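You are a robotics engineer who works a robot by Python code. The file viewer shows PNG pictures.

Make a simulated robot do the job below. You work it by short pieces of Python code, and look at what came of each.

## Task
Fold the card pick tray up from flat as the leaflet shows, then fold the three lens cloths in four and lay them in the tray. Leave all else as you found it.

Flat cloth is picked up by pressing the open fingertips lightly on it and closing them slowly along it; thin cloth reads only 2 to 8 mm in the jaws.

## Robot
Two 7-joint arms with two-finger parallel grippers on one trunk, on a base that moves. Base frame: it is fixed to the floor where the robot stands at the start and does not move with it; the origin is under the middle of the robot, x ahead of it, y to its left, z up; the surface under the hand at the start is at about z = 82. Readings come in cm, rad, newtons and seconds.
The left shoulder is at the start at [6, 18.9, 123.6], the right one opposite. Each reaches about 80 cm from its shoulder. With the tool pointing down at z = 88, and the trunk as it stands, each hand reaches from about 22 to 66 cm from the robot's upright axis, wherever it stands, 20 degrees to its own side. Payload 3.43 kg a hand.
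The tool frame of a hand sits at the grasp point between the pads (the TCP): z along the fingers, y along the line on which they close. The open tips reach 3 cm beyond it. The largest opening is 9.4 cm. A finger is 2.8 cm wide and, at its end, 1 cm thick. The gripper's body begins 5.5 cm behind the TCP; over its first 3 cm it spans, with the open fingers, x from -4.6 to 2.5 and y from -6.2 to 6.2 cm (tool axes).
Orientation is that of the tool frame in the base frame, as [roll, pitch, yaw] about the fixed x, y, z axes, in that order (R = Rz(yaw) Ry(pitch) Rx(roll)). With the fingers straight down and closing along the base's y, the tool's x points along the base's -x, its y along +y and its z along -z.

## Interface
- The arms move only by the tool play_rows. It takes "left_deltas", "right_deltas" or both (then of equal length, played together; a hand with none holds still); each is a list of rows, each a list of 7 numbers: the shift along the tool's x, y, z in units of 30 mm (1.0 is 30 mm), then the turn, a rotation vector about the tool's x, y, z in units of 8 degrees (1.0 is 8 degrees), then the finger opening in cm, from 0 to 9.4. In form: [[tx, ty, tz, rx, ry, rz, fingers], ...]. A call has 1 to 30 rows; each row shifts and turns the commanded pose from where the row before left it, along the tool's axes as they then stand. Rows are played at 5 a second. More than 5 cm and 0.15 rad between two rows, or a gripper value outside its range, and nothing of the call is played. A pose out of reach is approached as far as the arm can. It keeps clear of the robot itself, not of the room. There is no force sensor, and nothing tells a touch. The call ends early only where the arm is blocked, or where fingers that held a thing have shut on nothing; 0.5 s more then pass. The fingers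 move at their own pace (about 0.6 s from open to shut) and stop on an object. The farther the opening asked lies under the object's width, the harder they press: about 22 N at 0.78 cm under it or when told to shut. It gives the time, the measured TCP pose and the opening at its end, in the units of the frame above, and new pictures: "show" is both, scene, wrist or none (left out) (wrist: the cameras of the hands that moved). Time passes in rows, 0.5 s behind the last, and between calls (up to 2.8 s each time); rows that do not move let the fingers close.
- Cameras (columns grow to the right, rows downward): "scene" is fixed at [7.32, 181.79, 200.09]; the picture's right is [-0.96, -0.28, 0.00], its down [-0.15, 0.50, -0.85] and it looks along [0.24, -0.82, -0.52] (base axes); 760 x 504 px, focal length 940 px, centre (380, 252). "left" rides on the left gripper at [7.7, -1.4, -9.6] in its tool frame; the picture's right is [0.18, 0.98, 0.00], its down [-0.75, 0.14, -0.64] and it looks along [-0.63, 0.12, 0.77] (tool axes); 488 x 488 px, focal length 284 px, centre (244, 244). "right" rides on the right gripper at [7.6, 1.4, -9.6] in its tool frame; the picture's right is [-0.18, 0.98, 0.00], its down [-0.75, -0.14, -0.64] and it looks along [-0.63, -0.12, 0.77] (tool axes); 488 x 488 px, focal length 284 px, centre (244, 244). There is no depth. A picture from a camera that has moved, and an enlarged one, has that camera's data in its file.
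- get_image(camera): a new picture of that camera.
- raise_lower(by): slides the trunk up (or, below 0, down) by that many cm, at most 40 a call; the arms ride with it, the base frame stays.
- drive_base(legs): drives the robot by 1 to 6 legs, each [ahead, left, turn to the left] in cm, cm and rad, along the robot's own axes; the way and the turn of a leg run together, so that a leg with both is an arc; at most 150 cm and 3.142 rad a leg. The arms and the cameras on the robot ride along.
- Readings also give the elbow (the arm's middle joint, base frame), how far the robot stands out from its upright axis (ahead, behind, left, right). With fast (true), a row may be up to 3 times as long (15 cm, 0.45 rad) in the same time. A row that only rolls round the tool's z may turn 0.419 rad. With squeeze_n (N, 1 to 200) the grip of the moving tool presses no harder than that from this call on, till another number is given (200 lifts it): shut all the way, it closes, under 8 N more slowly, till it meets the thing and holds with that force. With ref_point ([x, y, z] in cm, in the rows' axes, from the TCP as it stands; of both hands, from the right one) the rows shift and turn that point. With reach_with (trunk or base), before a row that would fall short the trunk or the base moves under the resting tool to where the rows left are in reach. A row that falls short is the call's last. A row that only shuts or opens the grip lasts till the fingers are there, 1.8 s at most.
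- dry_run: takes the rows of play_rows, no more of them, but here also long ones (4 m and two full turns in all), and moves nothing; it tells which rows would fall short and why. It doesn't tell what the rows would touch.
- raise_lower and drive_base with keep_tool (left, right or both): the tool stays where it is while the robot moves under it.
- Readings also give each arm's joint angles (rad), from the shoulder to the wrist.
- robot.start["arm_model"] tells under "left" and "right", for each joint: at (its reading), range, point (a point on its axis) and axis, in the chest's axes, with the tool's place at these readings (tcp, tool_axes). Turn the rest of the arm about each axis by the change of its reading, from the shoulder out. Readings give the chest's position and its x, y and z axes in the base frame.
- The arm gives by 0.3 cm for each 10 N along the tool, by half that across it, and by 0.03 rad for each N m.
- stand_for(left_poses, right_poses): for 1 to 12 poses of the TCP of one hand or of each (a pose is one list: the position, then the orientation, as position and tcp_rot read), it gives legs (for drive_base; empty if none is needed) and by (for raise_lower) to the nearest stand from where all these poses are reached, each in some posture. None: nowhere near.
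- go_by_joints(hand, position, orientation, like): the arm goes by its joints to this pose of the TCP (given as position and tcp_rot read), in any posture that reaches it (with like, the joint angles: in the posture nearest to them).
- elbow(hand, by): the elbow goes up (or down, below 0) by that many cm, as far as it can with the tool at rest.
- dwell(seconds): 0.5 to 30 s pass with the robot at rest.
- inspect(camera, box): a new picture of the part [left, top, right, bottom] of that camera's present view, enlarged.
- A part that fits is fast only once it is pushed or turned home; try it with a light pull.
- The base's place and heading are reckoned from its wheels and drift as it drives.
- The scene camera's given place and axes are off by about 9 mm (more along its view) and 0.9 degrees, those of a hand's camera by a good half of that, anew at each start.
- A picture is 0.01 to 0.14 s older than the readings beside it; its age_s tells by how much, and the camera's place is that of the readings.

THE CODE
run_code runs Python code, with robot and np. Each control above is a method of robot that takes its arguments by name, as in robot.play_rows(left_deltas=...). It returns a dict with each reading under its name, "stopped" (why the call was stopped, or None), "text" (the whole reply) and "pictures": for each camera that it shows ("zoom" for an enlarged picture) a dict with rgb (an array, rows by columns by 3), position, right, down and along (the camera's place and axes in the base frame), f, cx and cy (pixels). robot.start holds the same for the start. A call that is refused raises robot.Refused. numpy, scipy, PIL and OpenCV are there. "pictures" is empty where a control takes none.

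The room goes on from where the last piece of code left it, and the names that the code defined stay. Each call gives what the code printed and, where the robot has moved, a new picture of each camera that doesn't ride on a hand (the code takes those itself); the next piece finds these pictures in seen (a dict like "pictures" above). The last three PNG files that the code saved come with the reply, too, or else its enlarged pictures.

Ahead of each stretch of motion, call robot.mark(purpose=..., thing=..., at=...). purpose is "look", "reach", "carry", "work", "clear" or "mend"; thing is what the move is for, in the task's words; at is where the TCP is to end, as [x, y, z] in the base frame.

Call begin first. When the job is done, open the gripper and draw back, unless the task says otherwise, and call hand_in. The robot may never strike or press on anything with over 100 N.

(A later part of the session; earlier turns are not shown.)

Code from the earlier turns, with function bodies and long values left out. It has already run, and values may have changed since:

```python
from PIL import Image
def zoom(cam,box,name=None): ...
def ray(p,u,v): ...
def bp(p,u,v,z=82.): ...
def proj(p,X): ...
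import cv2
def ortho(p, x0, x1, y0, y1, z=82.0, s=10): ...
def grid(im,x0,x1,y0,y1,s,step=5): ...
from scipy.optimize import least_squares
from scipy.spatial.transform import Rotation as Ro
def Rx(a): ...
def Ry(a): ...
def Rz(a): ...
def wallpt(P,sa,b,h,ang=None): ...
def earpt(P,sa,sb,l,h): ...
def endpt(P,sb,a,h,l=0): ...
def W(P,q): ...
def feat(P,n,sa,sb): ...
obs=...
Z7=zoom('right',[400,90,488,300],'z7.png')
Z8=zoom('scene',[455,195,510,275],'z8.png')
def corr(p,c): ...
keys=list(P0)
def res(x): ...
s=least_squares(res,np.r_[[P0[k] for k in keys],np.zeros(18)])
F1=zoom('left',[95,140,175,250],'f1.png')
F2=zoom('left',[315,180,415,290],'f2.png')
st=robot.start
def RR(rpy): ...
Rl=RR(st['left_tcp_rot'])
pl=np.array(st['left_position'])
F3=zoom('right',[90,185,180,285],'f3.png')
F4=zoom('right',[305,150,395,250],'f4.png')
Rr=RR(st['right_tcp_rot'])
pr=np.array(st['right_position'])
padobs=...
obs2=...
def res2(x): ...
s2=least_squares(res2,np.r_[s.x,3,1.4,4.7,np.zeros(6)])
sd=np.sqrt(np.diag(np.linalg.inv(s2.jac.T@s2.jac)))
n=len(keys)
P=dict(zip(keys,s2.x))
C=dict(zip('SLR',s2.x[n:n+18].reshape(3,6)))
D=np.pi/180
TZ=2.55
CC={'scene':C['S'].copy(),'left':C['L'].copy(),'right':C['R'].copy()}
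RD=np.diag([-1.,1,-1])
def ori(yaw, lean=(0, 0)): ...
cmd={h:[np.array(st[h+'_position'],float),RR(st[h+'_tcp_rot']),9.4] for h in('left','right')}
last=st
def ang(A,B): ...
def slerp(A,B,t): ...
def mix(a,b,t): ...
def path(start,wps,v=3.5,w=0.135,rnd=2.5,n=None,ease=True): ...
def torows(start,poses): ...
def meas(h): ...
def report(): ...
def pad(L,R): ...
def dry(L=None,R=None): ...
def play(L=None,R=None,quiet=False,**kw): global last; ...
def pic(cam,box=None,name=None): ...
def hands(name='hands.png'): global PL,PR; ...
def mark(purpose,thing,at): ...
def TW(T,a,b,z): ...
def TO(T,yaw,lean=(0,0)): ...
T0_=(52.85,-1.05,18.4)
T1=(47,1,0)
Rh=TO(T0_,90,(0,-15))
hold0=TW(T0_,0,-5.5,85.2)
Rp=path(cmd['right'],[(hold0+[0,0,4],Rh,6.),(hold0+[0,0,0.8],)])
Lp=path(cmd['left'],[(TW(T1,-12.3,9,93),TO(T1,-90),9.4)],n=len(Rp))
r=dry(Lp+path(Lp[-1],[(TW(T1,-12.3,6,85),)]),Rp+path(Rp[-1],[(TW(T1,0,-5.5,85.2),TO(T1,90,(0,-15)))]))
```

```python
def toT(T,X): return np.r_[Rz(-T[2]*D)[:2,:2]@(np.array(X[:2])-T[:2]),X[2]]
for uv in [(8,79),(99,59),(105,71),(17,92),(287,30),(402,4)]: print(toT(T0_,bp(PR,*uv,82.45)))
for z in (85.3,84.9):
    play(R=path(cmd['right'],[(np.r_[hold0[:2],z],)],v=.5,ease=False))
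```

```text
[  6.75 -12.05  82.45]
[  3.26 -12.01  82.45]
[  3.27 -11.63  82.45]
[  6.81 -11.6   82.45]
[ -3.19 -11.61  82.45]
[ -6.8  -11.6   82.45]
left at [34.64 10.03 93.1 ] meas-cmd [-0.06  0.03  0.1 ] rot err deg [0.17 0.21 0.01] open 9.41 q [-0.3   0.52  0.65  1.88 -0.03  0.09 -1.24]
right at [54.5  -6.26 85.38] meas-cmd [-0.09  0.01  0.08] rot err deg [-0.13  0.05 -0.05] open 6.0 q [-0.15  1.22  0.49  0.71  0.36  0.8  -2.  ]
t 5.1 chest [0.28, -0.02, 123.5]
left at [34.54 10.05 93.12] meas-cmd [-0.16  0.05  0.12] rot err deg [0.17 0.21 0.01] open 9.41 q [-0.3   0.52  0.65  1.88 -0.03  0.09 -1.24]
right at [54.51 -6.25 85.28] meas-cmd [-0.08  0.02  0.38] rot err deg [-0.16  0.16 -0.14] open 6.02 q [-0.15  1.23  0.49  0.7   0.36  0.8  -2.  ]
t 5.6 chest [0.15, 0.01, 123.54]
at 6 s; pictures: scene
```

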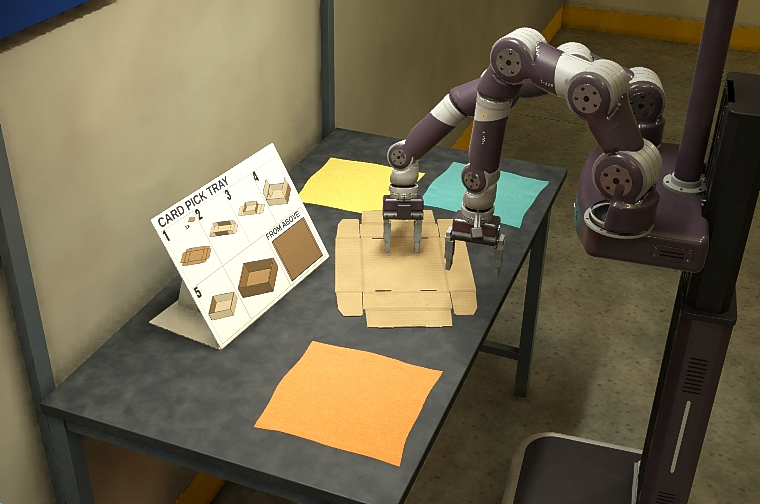

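```python
tgt=TW(T1,0,-5.5,84.95)
mark('carry','card pick tray',tgt)
play(R=path(cmd['right'],[(tgt,TO(T1,90,(0,-15)))],v=1.2,w=.05)); hands()
Image.fromarray(grid(ortho(pic('scene',[320,190,520,350]),25,75,-35,38,z=82.45,s=12),25,75,-35,38,12)).save('o1.png')
```

```text
left at [34.61 10.02 93.11] meas-cmd [-0.09  0.02  0.11] rot err deg [0.17 0.21 0.01] open 9.41 q [-0.3   0.52  0.65  1.88 -0.03  0.1  -1.24]
right at [46.99 -4.6  85.34] meas-cmd [-0.01 -0.1   0.39] rot err deg [-0.22 -0.02  0.1 ] open 5.95 q [-0.22  0.87  0.82  1.03  0.62  0.44 -1.92]
t 7.6 chest [0.19, -0.01, 123.53]
at 8 s; pictures: scene, hands.png, o1.png
```

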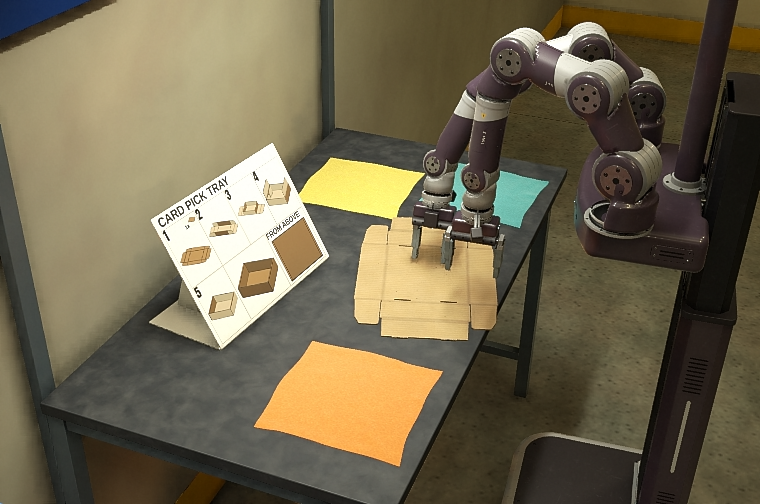

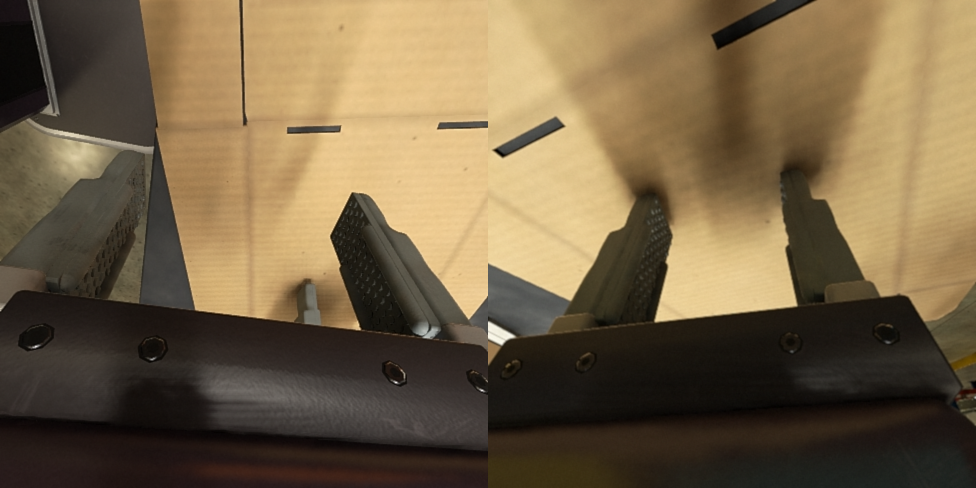

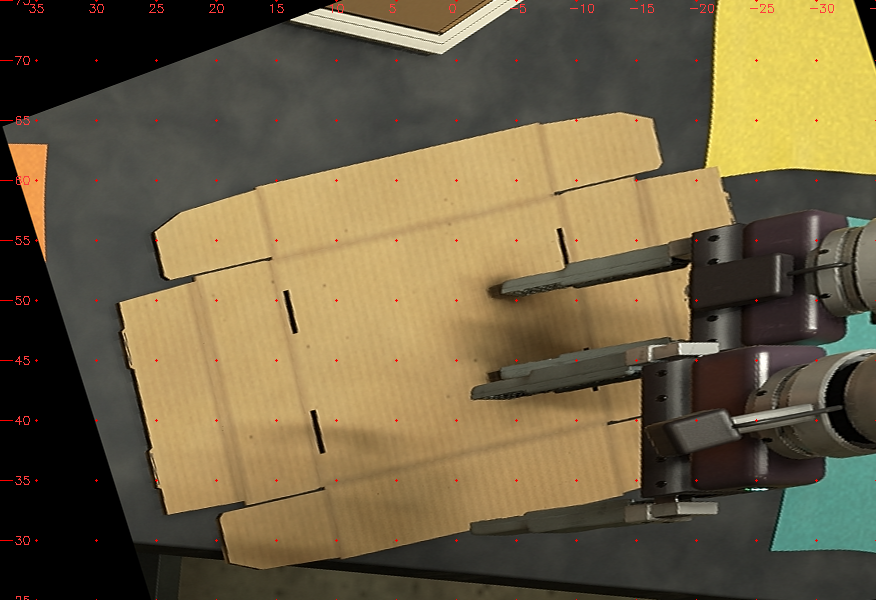

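```python
def slot(sa,sb,i,j): return np.array([sa*(3.294,6.951)[i],sb*(11.467,11.883)[j]])
def fitT(pairs,T,z=82.45):
    def f(x): return np.concatenate([(bp(p,*uv,z)-TW(x,q[0],q[1],z))[:2] for p,uv,q in pairs])
    s=least_squares(f,T); print('T',s.x,'res',s.fun); return tuple(s.x)
pl_=[(PL,(287,127.5),slot(-1,1,1,1)),(PL,(288,133.5),slot(-1,1,1,0)),(PL,(340.5,125.5),slot(-1,1,0,1)),(PL,(341,131.5),slot(-1,1,0,0)),(PL,(438,122.5),slot(1,1,0,1)),(PL,(437.5,129),slot(1,1,0,0)),(PL,(157,127),(-15.92,12.08))]
pr_=[(PR,(4,150),slot(1,-1,1,1)),(PR,(68,117),slot(1,-1,0,1)),(PR,(77,126),slot(1,-1,0,0)),(PR,(15,157),slot(1,-1,1,0)),(PR,(223,34),slot(-1,-1,0,1)),(PR,(229,50),slot(-1,-1,0,0))]
Tl=fitT(pl_,(46.7,1.5,13)); Tr=fitT(pr_,(46.7,1.5,13))
print([toT(Tl,bp(PL,*uv,82.45)) for uv in [(194,308),(175,217),(246,125),(251,300)]])
```

```text
T [46.5   1.44 12.78] res [ 0.01 -0.04  0.1  -0.   -0.06 -0.02  0.05  0.02 -0.18 -0.02 -0.04 -0.    0.12  0.06]
T [46.41  1.09 12.75] res [-0.11 -0.03  0.01  0.02  0.01  0.01 -0.17 -0.05  0.13  0.    0.13  0.05]
[array([-16.07,  -7.62,  82.45]), array([-15.92,   4.73,  82.45]), array([-9.73, 12.08, 82.45]), array([-9.63, -6.35, 82.45])]
at 8 s; pictures: none, as the robot has not moved
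```

```python
T=(46.5,1.4,12.8); A_=9.86; H_=6.08; ZC=82.45; ZT=82.15
def tip(pt,R,op,s=0,x=0): return [np.array(pt,float)-R@[x,s*op/2,TZ],R,op]
def tipof(h,s=0,x=0):
    m=meas(h); return m[0]+m[1]@[x,s*m[2]/2,TZ]
Rn=TO(T,-90,(-4,0)); bW=6.5
q=tip(TW(T,-16.6,bW,ZT+.05),Rn,9.4,-1)
mark('reach','near side wall of the tray',q[0])
p1=path(cmd['left'],[tip(TW(T,-16.6,bW,ZT+2.5),Rn,9.4,-1),tip(TW(T,-16.6,bW,ZT+.6),Rn,9.4,-1)],v=2.5)
p1+=path(p1[-1],[tip(TW(T,-16.6,bW,ZT-.2),Rn,9.4,-1)],v=.4,ease=False)
dry(p1); play(p1); print(toT(T,tipof('left',-1))); hands()
```

```text
7 rows: every row is in reach
left at [33.18  5.03 85.2 ] meas-cmd [-0.09 -0.03  0.38] rot err deg [-0.13  0.04 -0.01] open 9.3 q [-0.5   0.45  1.28  1.26 -0.44  0.1  -0.41]
right at [46.95 -4.56 85.33] meas-cmd [-0.05 -0.06  0.38] rot err deg [-0.22  0.09  0.13] open 5.97 q [-0.22  0.87  0.82  1.02  0.62  0.45 -1.92]
t 9.3 chest [0.13, -0.02, 123.56]
[-16.65   6.49  82.34]
at 9 s; pictures: scene, hands.png
```

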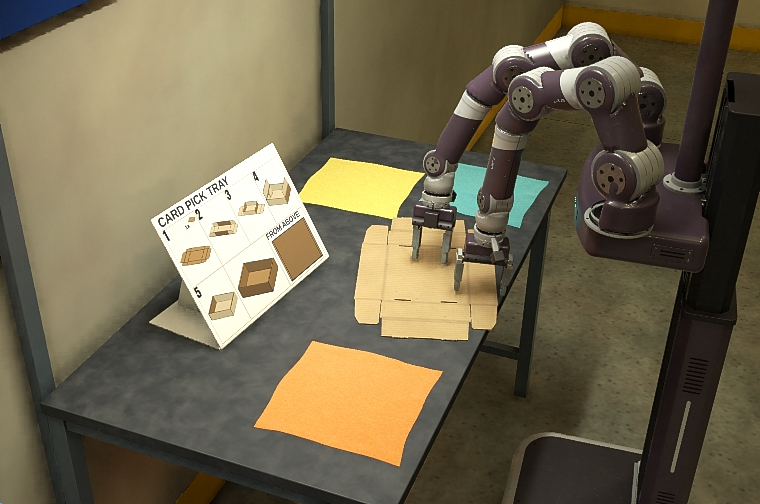

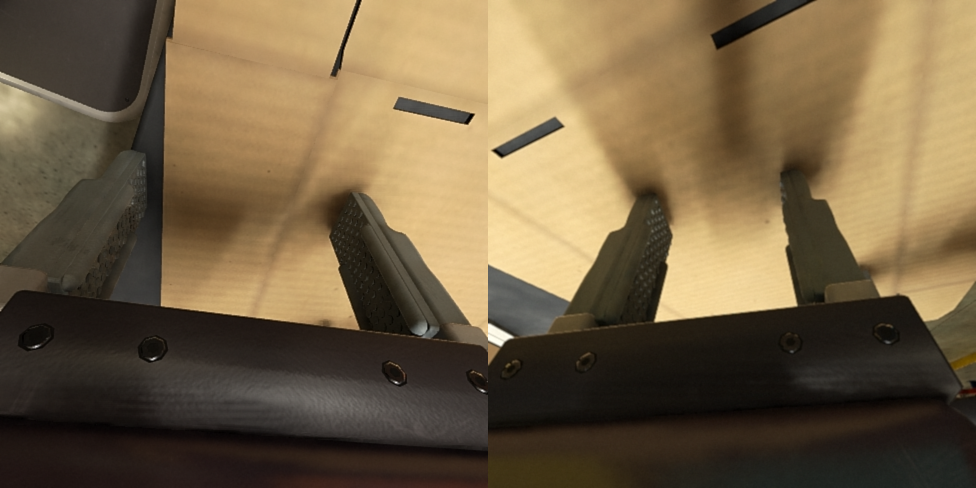

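```python
ed=[toT(T,bp(PL,*uv,82.5)) for uv in [(167,40),(163.5,150),(161,300)]]; print(ed)
def arcpt(sa,b,th,r,t,z0=ZC+.05):
    # point at r along the wall, t behind (outside) its inner face
    th=th*D
    return TW(T,sa*(A_+r*np.cos(th)+t*np.sin(th)),b,z0+r*np.sin(th)-t*np.cos(th))
rr=-np.mean([e[0] for e in ed])-A_-.2; print(rr)
mark('work','near side wall of the tray',tip(arcpt(-1,bW,20,rr,.28),Rn,9.4,-1)[0])
p1=[tip(TW(T,-16.4,bW,82.22),Rn,9.4,-1),tip(TW(T,-16.0,bW,82.22),Rn,9.4,-1)]+[tip(arcpt(-1,bW,th,rr,.28),Rn,9.4,-1) for th in (0,0,3,7,12,18,24)]
play(p1); hands(); pic('scene',[420,230,520,340],'s.png')
```

```text
[array([-15.85,  12.16,  82.5 ]), array([-15.91,   8.32,  82.5 ]), array([-15.93,  -1.75,  82.5 ])]
5.835439705027443
left at [34.4   5.35 87.63] meas-cmd [-0.13  0.    0.14] rot err deg [-0.18 -0.26  0.1 ] open 9.41 q [-0.48  0.41  1.18  1.38 -0.39  0.12 -0.48]
right at [46.97 -4.54 85.33] meas-cmd [-0.03 -0.04  0.38] rot err deg [-0.1   0.2   0.16] open 5.97 q [-0.22  0.87  0.82  1.02  0.62  0.45 -1.92]
t 11.4 chest [0.17, -0.03, 123.53]
at 11 s; pictures: scene, hands.png, s.png
```

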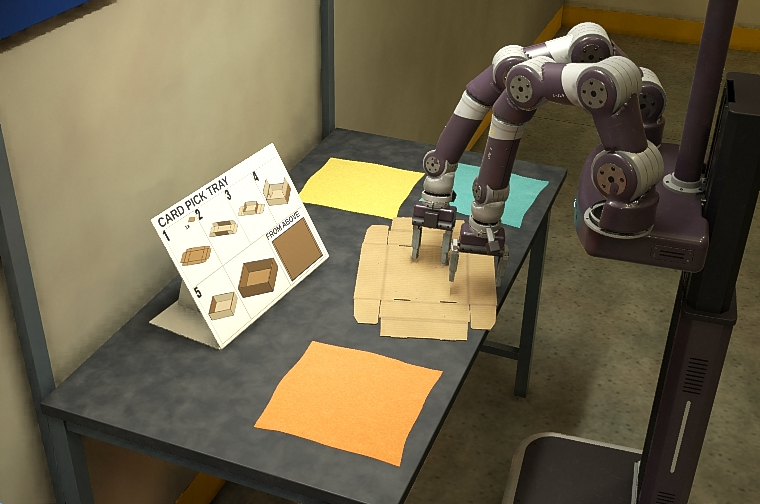

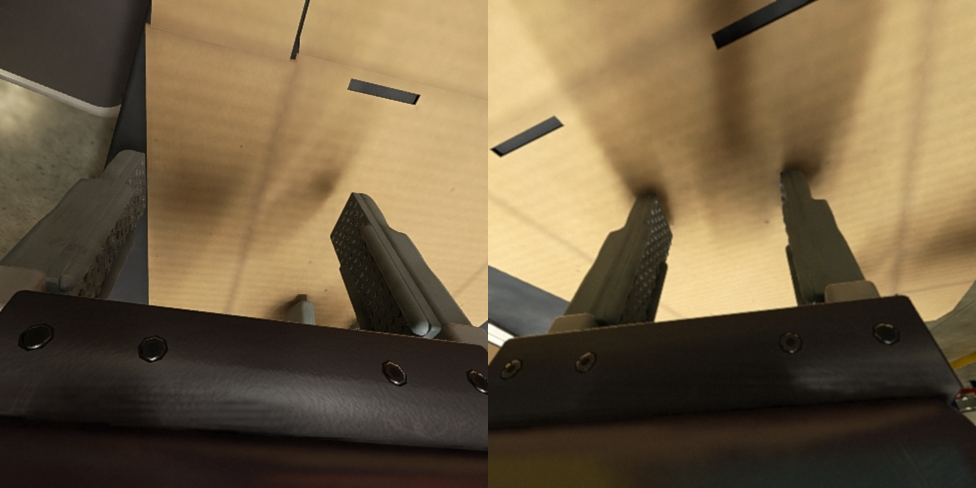

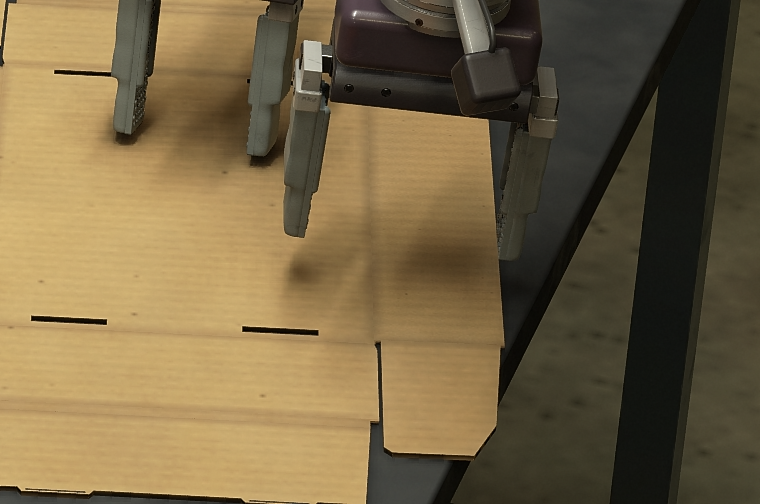

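```python
G=dict(P); G.update(A=A_,H=H_,cz=ZC)
for k in 'wN wF eNL eNR eFL eFR oL oR iL iR'.split(): G[k]=0.
def setT(T): G.update(cx=T[0],cy=T[1],yaw=T[2]*D)
setT(T)
def polys(G):
    out=[[np.array([sa*G['A'],sb*G['B'],0]) for sa,sb in((1,1),(1,-1),(-1,-1),(-1,1))]]
    for sa in(1,-1):
        out.append([wallpt(G,sa,G['Bw'],0),wallpt(G,sa,G['Bw'],G['H']),wallpt(G,sa,-G['Bw'],G['H']),wallpt(G,sa,-G['Bw'],0)])
        for sb in(1,-1):
            out.append([earpt(G,sa,sb,0,.15),earpt(G,sa,sb,0,G['H']-.2),feat(G,'e1',sa,sb),feat(G,'e2',sa,sb),feat(G,'e3',sa,sb)])
            out.append([np.r_[slot(sa,sb,i,j),0] for i,j in((0,0),(0,1),(1,1),(1,0))])
    for sb in(1,-1):
        out.append([endpt(G,sb,G['Ae'],0),feat(G,'oc',1,sb),feat(G,'oc',-1,sb),endpt(G,sb,-G['Ae'],0)])
        out.append([feat(G,'oc',1,sb),feat(G,'ic',1,sb),feat(G,'ic',-1,sb),feat(G,'oc',-1,sb)])
    return [np.array([W(G,q) for q in pl]) for pl in out]
def over(p,G,col=(255,0,0),im=None):
    im=np.ascontiguousarray(p['rgb'].copy()) if im is None else im
    for pl in polys(G):
        for a,b in zip(pl,np.roll(pl,-1,0)):
            X=a+np.linspace(0,1,20)[:,None]*(b-a); X=X[(X-p['position'])@p['along']>1]
            if len(X)>1: cv2.polylines(im,[np.clip(proj(p,X)*8,-1e5,1e5).round().astype(np.int32)],False,col,1,cv2.LINE_AA,3)
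    return im
SZ=pic('scene',[420,230,520,340])
G2=dict(G,wN=24*D)
Image.fromarray(over(SZ,G2,(0,0,255),over(SZ,G))).save('s.png');Image.fromarray(over(PL,G2,(0,0,255),over(PL,G))).save('h.png')
```

```text
at 11 s; pictures: s.png, h.png
```

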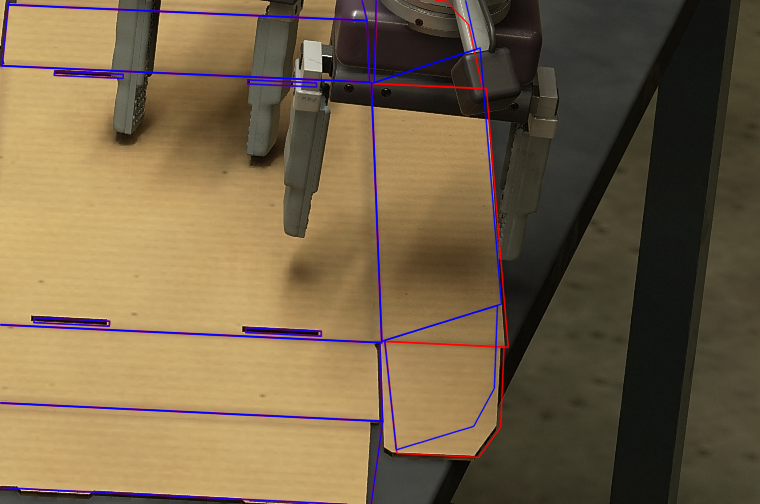

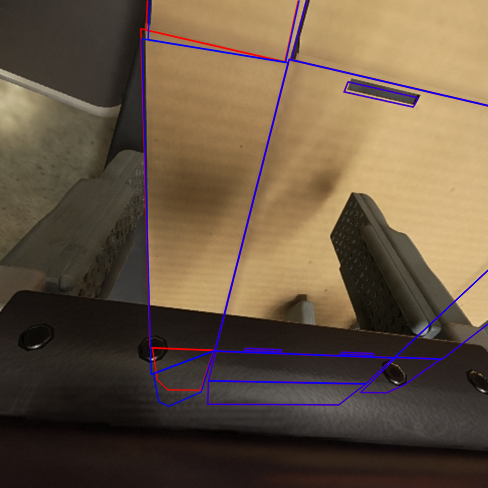

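```python
print([toT(T,bp(PL,*uv,82.5)) for uv in [(146,23),(147.3,160),(149,303)]])
print([toT(T,bp(PL,*uv,82.45)) for uv in [(350.5,79),(420,94.5),(417,105),(348,89.5)]])
print(toT(T,tipof('left',-1)))
Image.fromarray(cv2.resize(over(PR,G)[:200,:400],None,fx=2,fy=2,interpolation=cv2.INTER_CUBIC)).save('h.png')
print(robot.play_rows.__doc__)
```

```text
[array([-15.71,  12.3 ,  82.5 ]), array([-15.78,   6.62,  82.5 ]), array([-15.88,  -5.31,  82.5 ])]
[array([-6.86, 12.  , 82.45]), array([-3.26, 12.01, 82.45]), array([-3.12, 11.57, 82.45]), array([-6.78, 11.58, 82.45])]
[-15.43   6.51  84.74]
None
at 11 s; pictures: h.png
```

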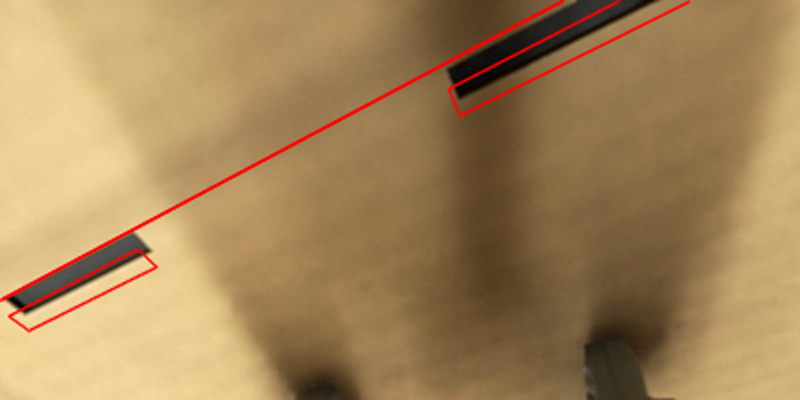

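```python
bW=5.
mark('mend','near side wall of the tray',tip(TW(T,-15.5,bW,82.2),Rn,9.4,-1)[0])
p1=path(cmd['left'],[tip(TW(T,-16.5,bW,83.6),Rn,9.4,-1),tip(TW(T,-16.5,bW,82.5),Rn,9.4,-1)],v=1.5)
p1+=[tip(TW(T,a,bW,82.19),Rn,9.4,-1) for a in(-16.3,-15.9,-15.6,-15.4)]
p2=path(cmd['right'],[(cmd['right'][0]+[0,0,-.45],)],v=.2,ease=False)
play(p1,p2); hands(); print(toT(T,tipof('left',-1)))
Z=pic('left',[100,120,220,240],'h.png')
```

```text
left at [34.39  3.85 85.19] meas-cmd [-0.38 -0.01  0.13] rot err deg [-0.15  0.15  0.22] open 9.41 q [-0.51  0.53  1.16  1.29 -0.38  0.12 -0.46]
right at [46.99 -4.54 85.31] meas-cmd [-0.01 -0.04  0.81] rot err deg [-0.22  0.25  0.06] open 5.98 q [-0.22  0.89  0.81  1.02  0.61  0.45 -1.91]
t 13.2 chest [-0.01, -0.04, 123.54]
[-15.79   5.05  82.33]
at 13 s; pictures: scene, hands.png, h.png
```

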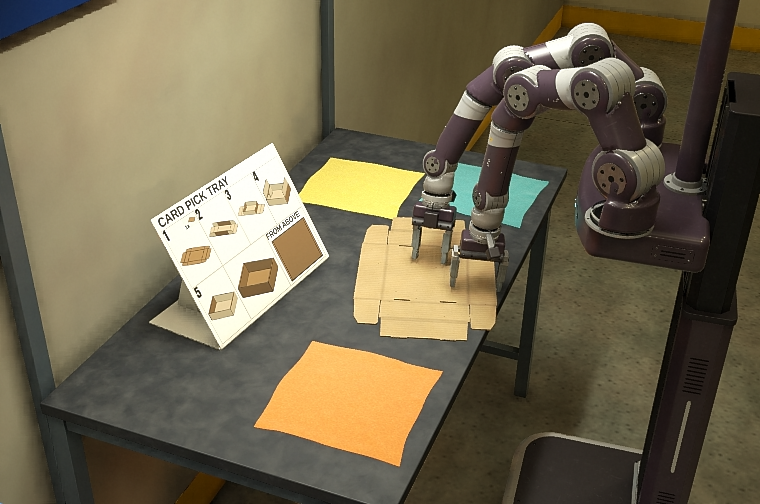

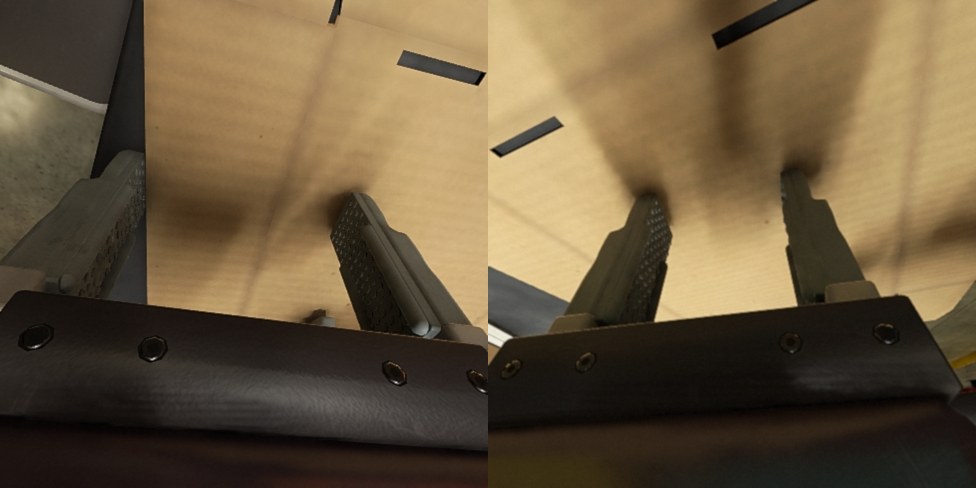

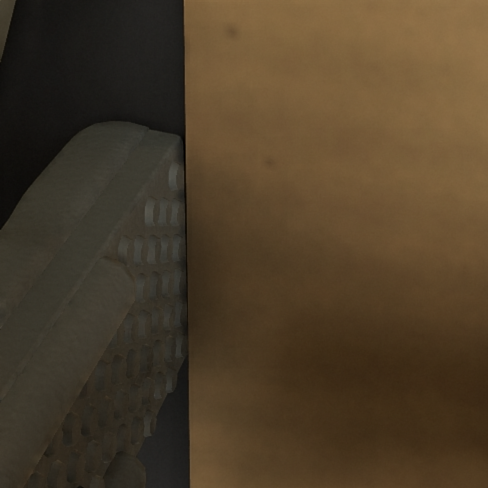

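```python
mark('work','near side wall of the tray',tip(arcpt(-1,bW,26,5.45,.28),Rn,9.4,-1)[0])
p1=[tip(arcpt(-1,bW,th,r_,.3),Rn,9.4,-1) for th,r_ in ((2,5.52),(5,5.5),(10,5.47),(17,5.45),(26,5.45))]
play(p1); hands(); print(toT(T,tipof('left',-1)))
SZ=pic('scene',[420,230,520,340]);Image.fromarray(over(SZ,dict(G,wN=25*D))).save('s.png')
```

```text
left at [35.15  4.04 87.65] meas-cmd [-0.12  0.06  0.16] rot err deg [-0.01 -0.22  0.1 ] open 9.41 q [-0.5   0.47  1.11  1.37 -0.34  0.14 -0.51]
right at [47.07 -4.51 85.32] meas-cmd [ 0.07 -0.01  0.82] rot err deg [-0.22  0.31 -0.16] open 5.98 q [-0.22  0.88  0.81  1.02  0.61  0.45 -1.9 ]
t 14.7 chest [0.08, -0.01, 123.51]
[-14.99   5.08  84.76]
at 15 s; pictures: scene, hands.png, s.png
```

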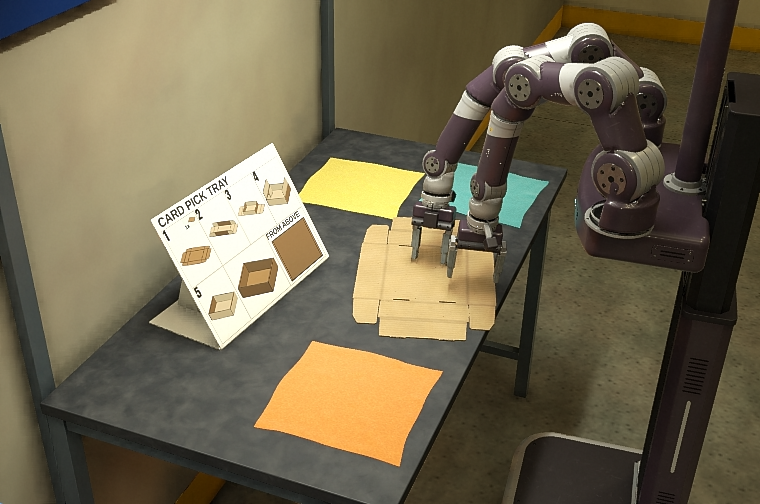

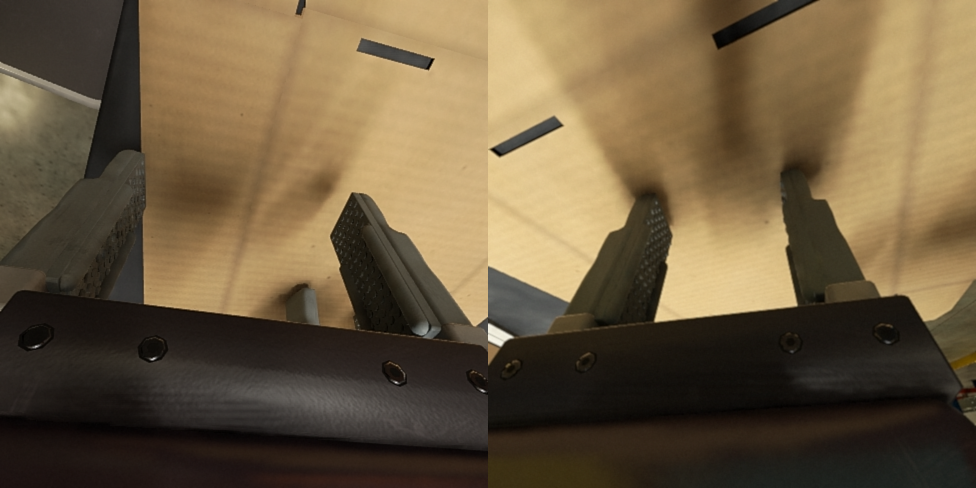

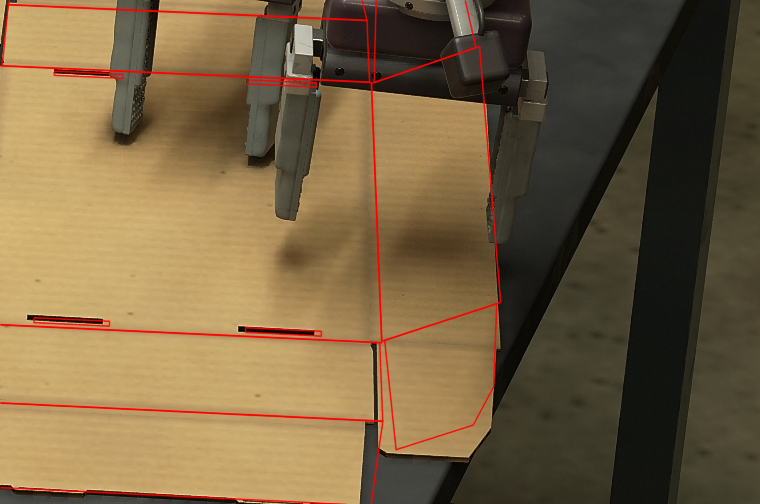

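```python
print([toT(T,bp(PL,*uv,82.5)) for uv in [(139,0),(140.5,150),(143,303)]])
def edgeline(p,T,sa,bs,z=82.5,rad=.9):
    out=[]
    for b in bs:
        aa=np.arange(-rad,rad,.01)+A_+H_
        uv=proj(p,np.array([TW(T,sa*a,b,z) for a in aa])).astype(np.float32)
        if uv.min()<0 or uv.max()>487: continue
        v=cv2.remap(p['rgb'].astype(np.float32),uv[None,:,0],uv[None,:,1],cv2.INTER_LINEAR)[0]; g=v[:,0]-v[:,2]
        th=(g[:30].mean()+g[-30:].mean())/2; out.append((b,round(sa*aa[np.argmax(g<th)],2)))
    return out
print(edgeline(PL,T,-1,[10,9,8,7,-3,-5]))
Tn=fitT([(PL,(361.5,38),slot(-1,1,1,1)),(PL,(435,58),slot(-1,1,0,1)),(PL,(430,70),slot(-1,1,0,0)),(PL,(357,50.5),slot(-1,1,1,0))],T)
for b in (3,1,0):
    print(b); dry(path(cmd['left'],[tip(TW(T,-16.3,b,82.3),Rn,9.4,-1)])+[tip(arcpt(-1,b,th,5.5,.3),Rn,9.4,-1) for th in (0,20,40,60,70)])
```

```text
[array([-15.53,  11.5 ,  82.5 ]), array([-15.68,   5.63,  82.5 ]), array([-15.92,  -6.87,  82.5 ])]
[(10, np.float64(-15.58)), (9, np.float64(-15.61)), (8, np.float64(-15.63)), (7, np.float64(-15.66)), (-3, np.float64(-15.82)), (-5, np.float64(-15.87))]
T [46.7   1.53 12.24] res [ 0.    0.02 -0.05  0.01  0.03 -0.02  0.02 -0.01]
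3
7 rows: every row is in reach
1
8 rows: every row is in reach
0
8 rows: every row is in reach
at 15 s; pictures: scene
```

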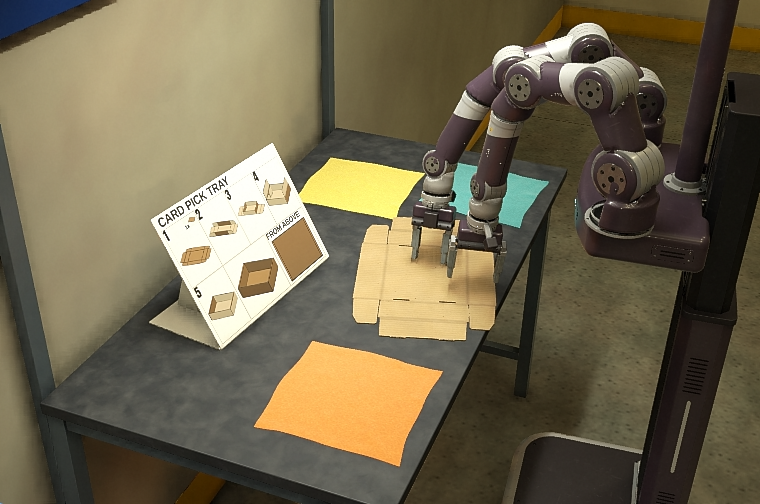

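```python
T=(46.64,1.43,11.8); setT(T); bW=0.5; Rn=TO(T,-90,(-3,0))
mark('mend','near side wall of the tray',tip(arcpt(-1,bW,6,5.55,.3),Rn,9.4,-1)[0])
p1=path(cmd['left'],[tip(TW(T,-16.6,bW+1,83.6),Rn,9.4,-1),tip(TW(T,-16.6,bW,82.5),Rn,9.4,-1)],v=2)
p1+=[tip(TW(T,a,bW,82.16),Rn,9.4,-1) for a in(-16.4,-15.9,-15.5,-15.4)]
p1+=[tip(arcpt(-1,bW,th,5.52,.32),Rn,9.4,-1) for th in (2,6.5)]
p2=path(cmd['right'],[(cmd['right'][0]+[0,0,-.2],)],v=.2,ease=False)
play(p1,p2); hands(); print(toT(T,tipof('left',-1)))
SZ=pic('scene',[420,230,520,340]);Image.fromarray(over(SZ,G)).save('s.png')
```

```text
left at [35.57 -0.34 85.6 ] meas-cmd [-0.38 -0.05  0.  ] rot err deg [ 0.   -0.01  0.24] open 9.41 q [-0.6   0.65  0.99  1.28 -0.2   0.19 -0.57]
right at [47.09 -4.52 85.31] meas-cmd [ 0.09 -0.02  1.01] rot err deg [-0.1   0.2  -0.25] open 5.98 q [-0.22  0.89  0.81  1.02  0.61  0.45 -1.91]
t 17.0 chest [-0.02, -0.05, 123.52]
[-15.76   0.51  82.81]
at 17 s; pictures: scene, hands.png, s.png
```

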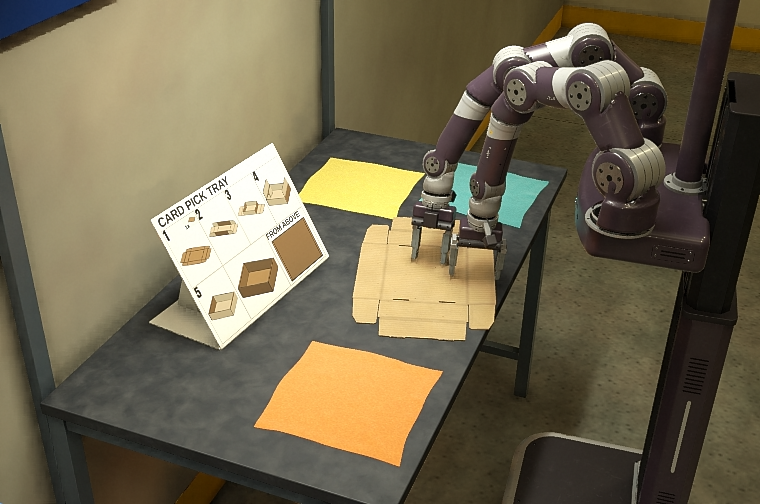

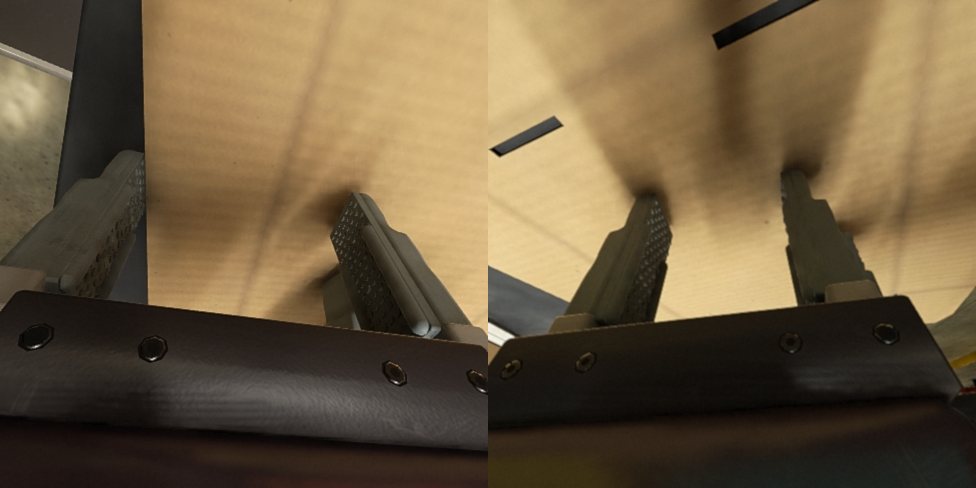

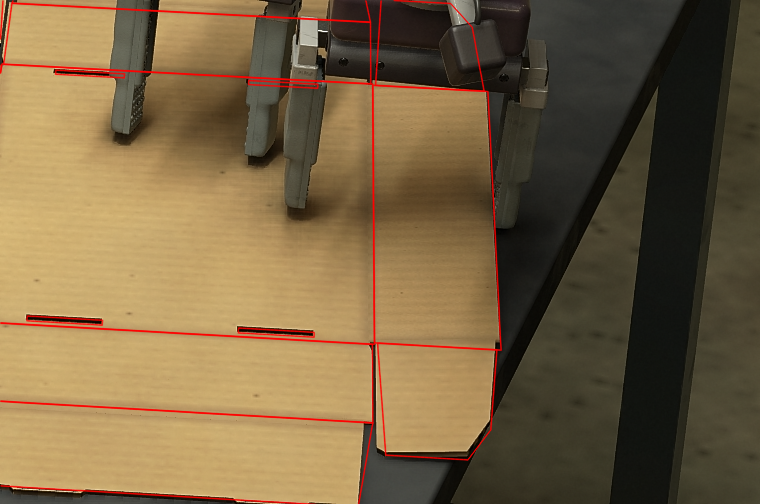

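```python
mark('work','near side wall of the tray',tip(arcpt(-1,bW,18,5.3,.3),Rn,9.4,-1)[0])
p1=[tip(arcpt(-1,bW,th,r_,.32),Rn,9.4,-1) for th,r_ in ((10,5.36),(18,5.3))]
play(p1); hands(); tp=toT(T,tipof('left',-1)); print(tp,np.arctan2(tp[2]-82.33,-tp[0]-A_)/D)
SZ=pic('scene',[420,230,520,340]);Image.fromarray(over(SZ,dict(G,wN=15*D))).save('s.png')
```

```text
left at [36.21 -0.15 86.73] meas-cmd [-0.11  0.07  0.1 ] rot err deg [-0.06 -0.26  0.19] open 9.41 q [-0.59  0.62  0.98  1.31 -0.19  0.21 -0.59]
right at [47.15 -4.54 85.32] meas-cmd [ 0.15 -0.04  1.02] rot err deg [-0.1   0.2  -0.36] open 5.95 q [-0.22  0.89  0.81  1.02  0.61  0.45 -1.9 ]
t 17.7 chest [0.09, 0.02, 123.53]
[-15.09   0.57  83.92] 16.902182838262608
at 18 s; pictures: scene, hands.png, s.png
```

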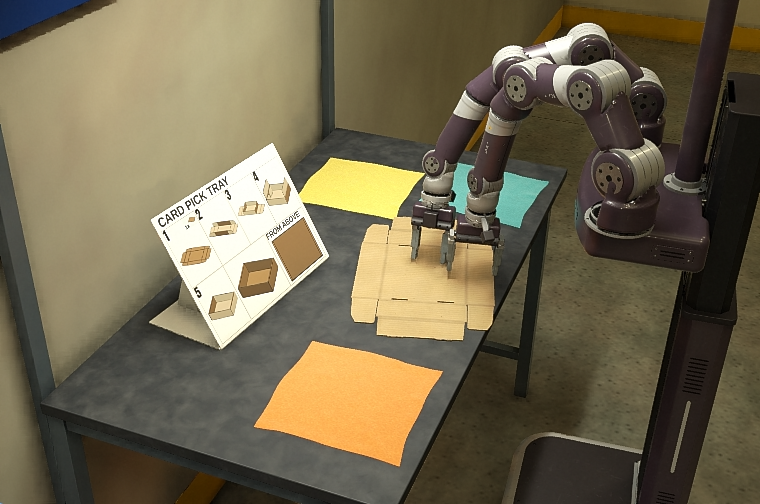

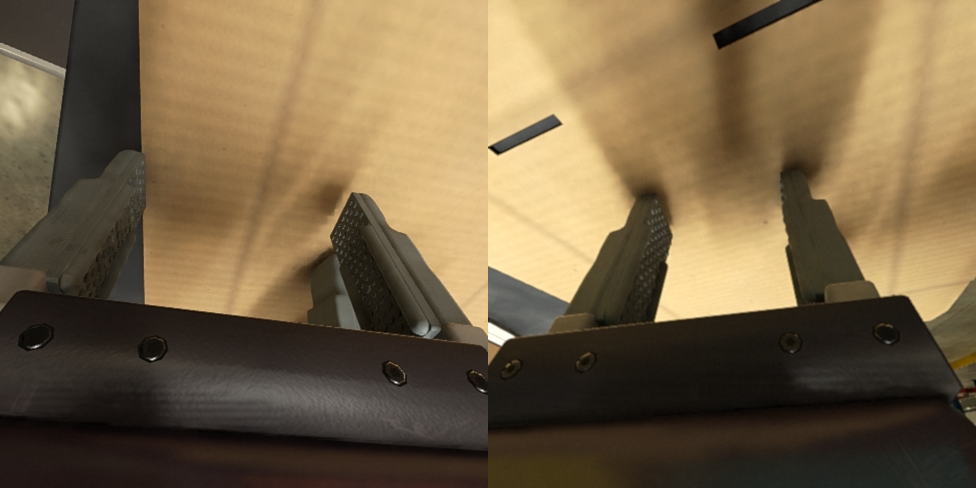

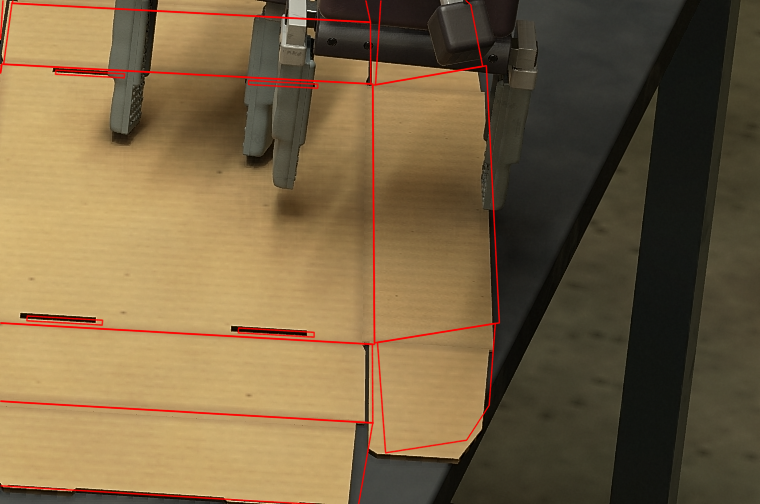

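```python
AM=robot.start['arm_model']
def fk(h,q):
    m=AM[h]; R=np.eye(3); t=np.zeros(3); pts=[]
    for i in range(7):
        ax=np.array(m['axis'][i]); ax=ax/np.linalg.norm(ax); p=np.array(m['point'][i]); pts.append(R@p+t)
        Ri=Ro.from_rotvec(ax*(q[i]-m['at'][i])).as_matrix(); t=t+R@(p-Ri@p); R=R@Ri
    return R@np.array(m['tcp'])+t,R@np.array(m['tool_axes']).T,np.array(pts)
def ik(h,pos,R,q0,base=(0,0,0),cz=123.5):
    B=Rz(base[2]); pc=B.T@(np.array(pos)-[base[0],base[1],cz]); Rc=B.T@R
    rg=np.array(AM[h]['range']); q0=np.clip(q0,rg[:,0]+.03,rg[:,1]-.03)
    def f(q):
        p,Rq,_=fk(h,q); return np.r_[p-pc,20*Ro.from_matrix(Rq@Rc.T).as_rotvec(),.05*(q-q0),.05*(q[2]-.7)]
    s=least_squares(f,q0,bounds=(rg[:,0]+.02,rg[:,1]-.02)); return s.x,np.linalg.norm(s.fun[:6])
def follow(h,poses,q,base,cz=123.5,pr=True):
    for p in poses:
        q,e=ik(h,p[0],p[1],q,base,cz)
        if pr: pts=fk(h,q)[2]; print(' ',p[0],'q',q,'err %.2f'%e,'elbow',pts[3],'wrist',pts[5])
    return q
def wallgrip(T,sa,b,th,yaw,dep=4.0,op=0,z=82.3):
    # hand along the wall's plane, wall at angle th, fingertips dep inside the wall's edge
    r=H_-dep+TZ; t=.15; a=th*D
    return [TW(T,sa*(A_+r*np.cos(a)+t*np.sin(a)),b,ZC+r*np.sin(a)-t*np.cos(a)),TO(T,yaw,(sa*(90-th),0)),op]
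Td=(38.3,3,11.)
for base in [(-15,0,0),(-22,0,0),(-22,-8,0)]:
    print(base); follow('left',[wallgrip(Td,-1,3,th,-90,dep=d) for th,d in((60,4),(30,0),(0,-1),(0,4),(45,4),(90,4),(125,4))],np.array([-.4,.6,.7,1.6,0,0,-1.2]),base)
ps=[wallgrip(Td,-1,3,th,-90,dep=d) for th,d in((0,-1),(0,4),(45,4),(90,4),(125,4))]
print(robot.stand_for(left_poses=[list(map(float,np.r_[p[0],Ro.from_matrix(p[1]).as_euler('xyz')])) for p in ps])['text'])
```

```text
(-15, 0, 0)
  [25.65  3.6  86.38] q [-0.61  0.85  0.68  1.66  0.75 -0.55 -1.51] err 0.00 elbow [28.69  2.93  7.81] wrist [ 30.58   1.65 -19.36]
  [20.64  2.62 86.64] q [-1.01  1.06  0.79  1.6   1.06 -1.18 -1.26] err 0.00 elbow [20.79 -4.94  0.2 ] wrist [ 18.21  -0.76 -26.62]
  [18.6   2.23 82.3 ] q [-1.22  1.64  0.66  1.1   1.41 -1.61 -1.32] err 0.00 elbow [ 14.63  -4.96 -14.16] wrist [ 13.47  -1.68 -41.2 ]
  [23.5   3.18 82.3 ] q [-1.    1.64  0.65  1.06  1.2  -1.65 -1.37] err 0.00 elbow [ 19.54  -2.63 -14.03] wrist [ 18.38  -0.73 -41.21]
  [24.73  3.42 85.62] q [-0.75  0.99  0.68  1.67  0.81 -0.91 -1.37] err 0.00 elbow [26.89 -0.67  3.81] wrist [ 25.5    0.66 -23.39]
  [27.9   4.03 87.08] q [-0.38  0.92  0.47  1.46  0.    0.29 -1.  ] err 0.00 elbow [32.64  8.14  9.01] wrist [ 42.9    4.04 -15.92]
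  [30.53  4.55 86.33] q [-0.24  1.48 -0.21  1.36  0.29  0.94 -1.35] err 3.49 elbow [36.93 11.36  2.87] wrist [ 52.8    7.52 -18.96]
(-22, 0, 0)
  [25.65  3.6  86.38] q [-0.5   0.96  0.53  1.52  0.87 -0.43 -1.77] err 0.00 elbow [31.42  4.97  6.99] wrist [ 37.58   1.65 -19.36]
  [20.64  2.62 86.64] q [-0.79  1.07  0.73  1.5   0.92 -1.14 -1.42] err 0.00 elbow [25.88 -1.48  0.63] wrist [ 25.21  -0.76 -26.62]
  [18.6   2.23 82.3 ] q [-0.95  1.64  0.64  1.01  1.15 -1.63 -1.44] err 0.00 elbow [ 20.7   -2.07 -13.94] wrist [ 20.47  -1.68 -41.21]
  [23.5   3.18 82.3 ] q [-0.79  1.65  0.62  0.93  0.98 -1.6  -1.52] err 0.00 elbow [ 24.01   0.61 -14.  ] wrist [ 25.38  -0.73 -41.21]
  [24.73  3.42 85.62] q [-0.6   1.01  0.65  1.49  0.79 -0.79 -1.56] err 0.00 elbow [29.73  2.52  3.67] wrist [ 32.5    0.66 -23.39]
  [27.9   4.03 87.08] q [-0.33  1.06  0.41  1.14  0.    0.52 -1.05] err 0.00 elbow [34.26  9.3   5.79] wrist [ 49.9    4.04 -15.92]
  [30.53  4.55 86.33] q [-0.21  1.53 -0.21  1.18  0.27  0.94 -1.33] err 6.50 elbow [37.2  12.11  1.44] wrist [ 55.88   8.08 -18.01]
(-22, -8, 0)
  [25.65  3.6  86.38] q [-0.28  0.86  0.68  1.55  0.53 -0.47 -1.63] err 0.00 elbow [32.74 11.04  7.44] wrist [ 37.58   9.65 -19.36]
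  [20.64  2.62 86.64] q [-0.54  1.02  0.86  1.57  0.65 -1.29 -1.36] err 0.00 elbow [29.44  4.67  0.2 ] wrist [ 25.21   7.24 -26.62]
  [18.6   2.23 82.3 ] q [-0.71  1.62  0.75  1.09  0.93 -1.77 -1.32] err 0.00 elbow [ 24.38   2.91 -14.43] wrist [ 20.47   6.32 -41.2 ]
  [23.5   3.18 82.3 ] q [-0.54  1.62  0.69  1.05  0.74 -1.73 -1.42] err 0.00 elbow [ 27.5    5.99 -14.05] wrist [ 25.38   7.27 -41.21]
  [24.73  3.42 85.62] q [-0.37  1.    0.65  1.63  0.5  -0.91 -1.48] err 0.00 elbow [32.82  8.52  3.88] wrist [ 32.5    8.66 -23.39]
  [27.9   4.03 87.08] q [-0.15  1.03  0.41  1.26  0.    0.45 -1.22] err 0.00 elbow [35.24 14.31  6.97] wrist [ 49.9   12.04 -15.92]
  [30.53  4.55 86.33] q [-0.08  1.51 -0.22  1.23  0.18  0.94 -1.41] err 6.19 elbow [37.8  16.48  1.99] wrist [ 56.26  15.09 -18.04]
legs: [[0.0, -30.0, 0.0]]
by: 0.0
at 18 s; pictures: scene
```

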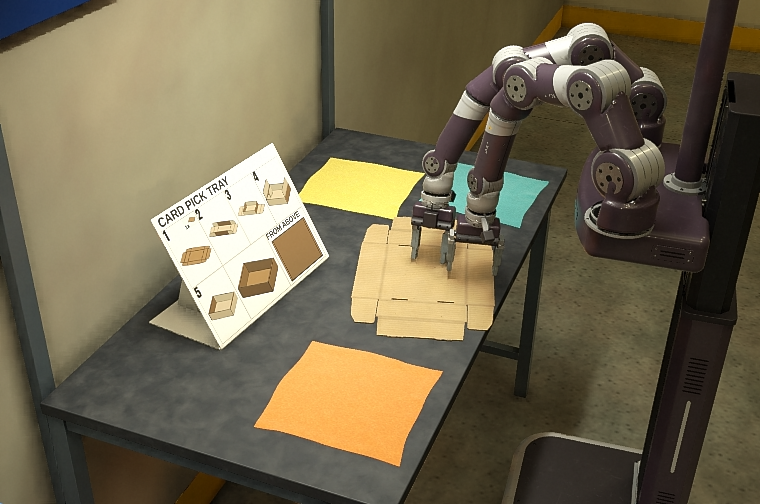

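```python
def wallpose(T,sa,b,th,yaw,psi=0,dep=4.0,op=0,lean=None):
    # as wallgrip, with the hand turned by psi (deg) in the wall's plane, top toward +b
    a=th*D; u=Rz(T[2]*D)@np.array([sa*np.cos(a),0,np.sin(a)]); 
    R=Rz(T[2]*D)@Ry(sa*((90-th) if lean is None else lean)*D)@Rx(-psi*D)@Rz(yaw*D)@RD
    r=H_-dep; t=.15
    tp=TW(T,sa*(A_+r*np.cos(a)+t*np.sin(a)),b,ZC+r*np.sin(a)-t*np.cos(a))
    return [tp-R[:,2]*TZ,R,op]
def sh(ps,d): return [[p[0]-np.array(d,float),p[1],p[2]] for p in ps]
def dryw(L=None,R=None):
    n,d=pad(L,R); r=robot.dry_run(**{h+'_deltas':torows(cmd[h],p) for h,p in d.items()}); return r['text'][:420]
Td=(38.3,3,11.)
Rpark=[np.array([36,-24,97.]),ori(60),6]
for dx in(0,-8):
  for dz in(0,8,16):
    for psi in(0,30):
        ps=[wallpose(Td,-1,4,th,-90,psi,dep=d) for th,d in((45,-3),(0,-1),(0,4),(45,4),(90,4),(110,4),(125,4))]
        print(dx,dz,psi,dryw(sh([cmd['left']]+ps,(dx,0,dz)),sh([Rpark],(dx,0,dz))))
```

```text
0 0 0 left hand would fall short: row 2, 3, 4, 5, 6 (row 2: the arm would meet the robot's body; short by 9.0 cm and 0.384 rad; another posture of the arm reaches the last pose; with reach_with the robot looks for a place from which the rows are in reach)
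0 0 30 left hand would fall short: row 2, 3, 4, 5, 6, 7, 8 (row 2: the arm would meet the robot's body; short by 9.1 cm and 0.454 rad; another posture of the arm reaches the last pose; with reach_with the robot looks for a place from which the rows are in reach)
0 8 0 left hand would fall short: row 2, 3, 4, 5, 6 (row 2: the arm would meet the robot's body; short by 8.9 cm and 0.384 rad; another posture of the arm reaches the last pose; with reach_with the robot looks for a place from which the rows are in reach)
0 8 30 left hand would fall short: row 2, 3, 4, 5, 6, 7, 8 (row 2: the arm would meet the robot's body; short by 8.6 cm and 0.436 rad; another posture of the arm reaches the last pose; with reach_with the robot looks for a place from which the rows are in reach)
0 16 0 left hand would fall short: row 2, 3, 4, 5, 6 (row 2: the arm would meet the robot's body; short by 8.2 cm and 0.349 rad; another posture of the arm reaches the last pose; with reach_with the robot looks for a place from which the rows are in reach)
0 16 30 left hand would fall short: row 2, 3, 4, 5, 6, 7, 8 (row 2: the arm would meet the robot's body; short by 8.3 cm and 0.419 rad; another posture of the arm reaches the last pose; with reach_with the robot looks for a place from which the rows are in reach)
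-8 0 0 left hand would fall short: row 2, 3, 4, 5, 7 (row 2: the arm would meet the robot's body; short by 4.2 cm and 0.175 rad; another posture of the arm reaches the last pose; with reach_with the robot looks for a place from which the rows are in reach)
-8 0 30 left hand would fall short: row 2, 3, 4, 5, 6, 7, 8 (row 2: joint 3 at its end (1 is at the shoulder); short by 11.7 cm and 0.593 rad; another posture of the arm reaches the last pose; with reach_with the robot looks for a place from which the rows are in reach)
-8 8 0 left hand would fall short: row 2, 3, 4, 5 (row 2: the arm would meet the robot's body; short by 4.1 cm and 0.157 rad; another posture of the arm reaches the last pose; with reach_with the robot looks for a place from which the rows are in reach)
-8 8 30 left hand would fall short: row 2, 3, 4, 5, 6, 7, 8 (row 2: joint 3 at its end (1 is at the shoulder); short by 12.4 cm and 0.628 rad; another posture of the arm reaches the last pose; with reach_with the robot looks for a place from which the rows are in reach)
-8 16 0 left hand would fall short: row 2, 3, 4, 5, 6 (row 2: the arm would meet the robot's body; short by 11.2 cm and 0.471 rad; the last pose is in reach with the trunk moved by -5.0 cm; with reach_with the robot looks for a place from which the rows are in reach)
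-8 16 30 left hand would fall short: row 2, 3, 4, 5, 6, 7, 8 (row 2: the arm would meet the robot's body; short by 12.2 cm and 0.611 rad; another posture of the arm reaches the last pose; with reach_with the robot looks for a place from which the rows are in reach)
at 18 s; pictures: scene
```

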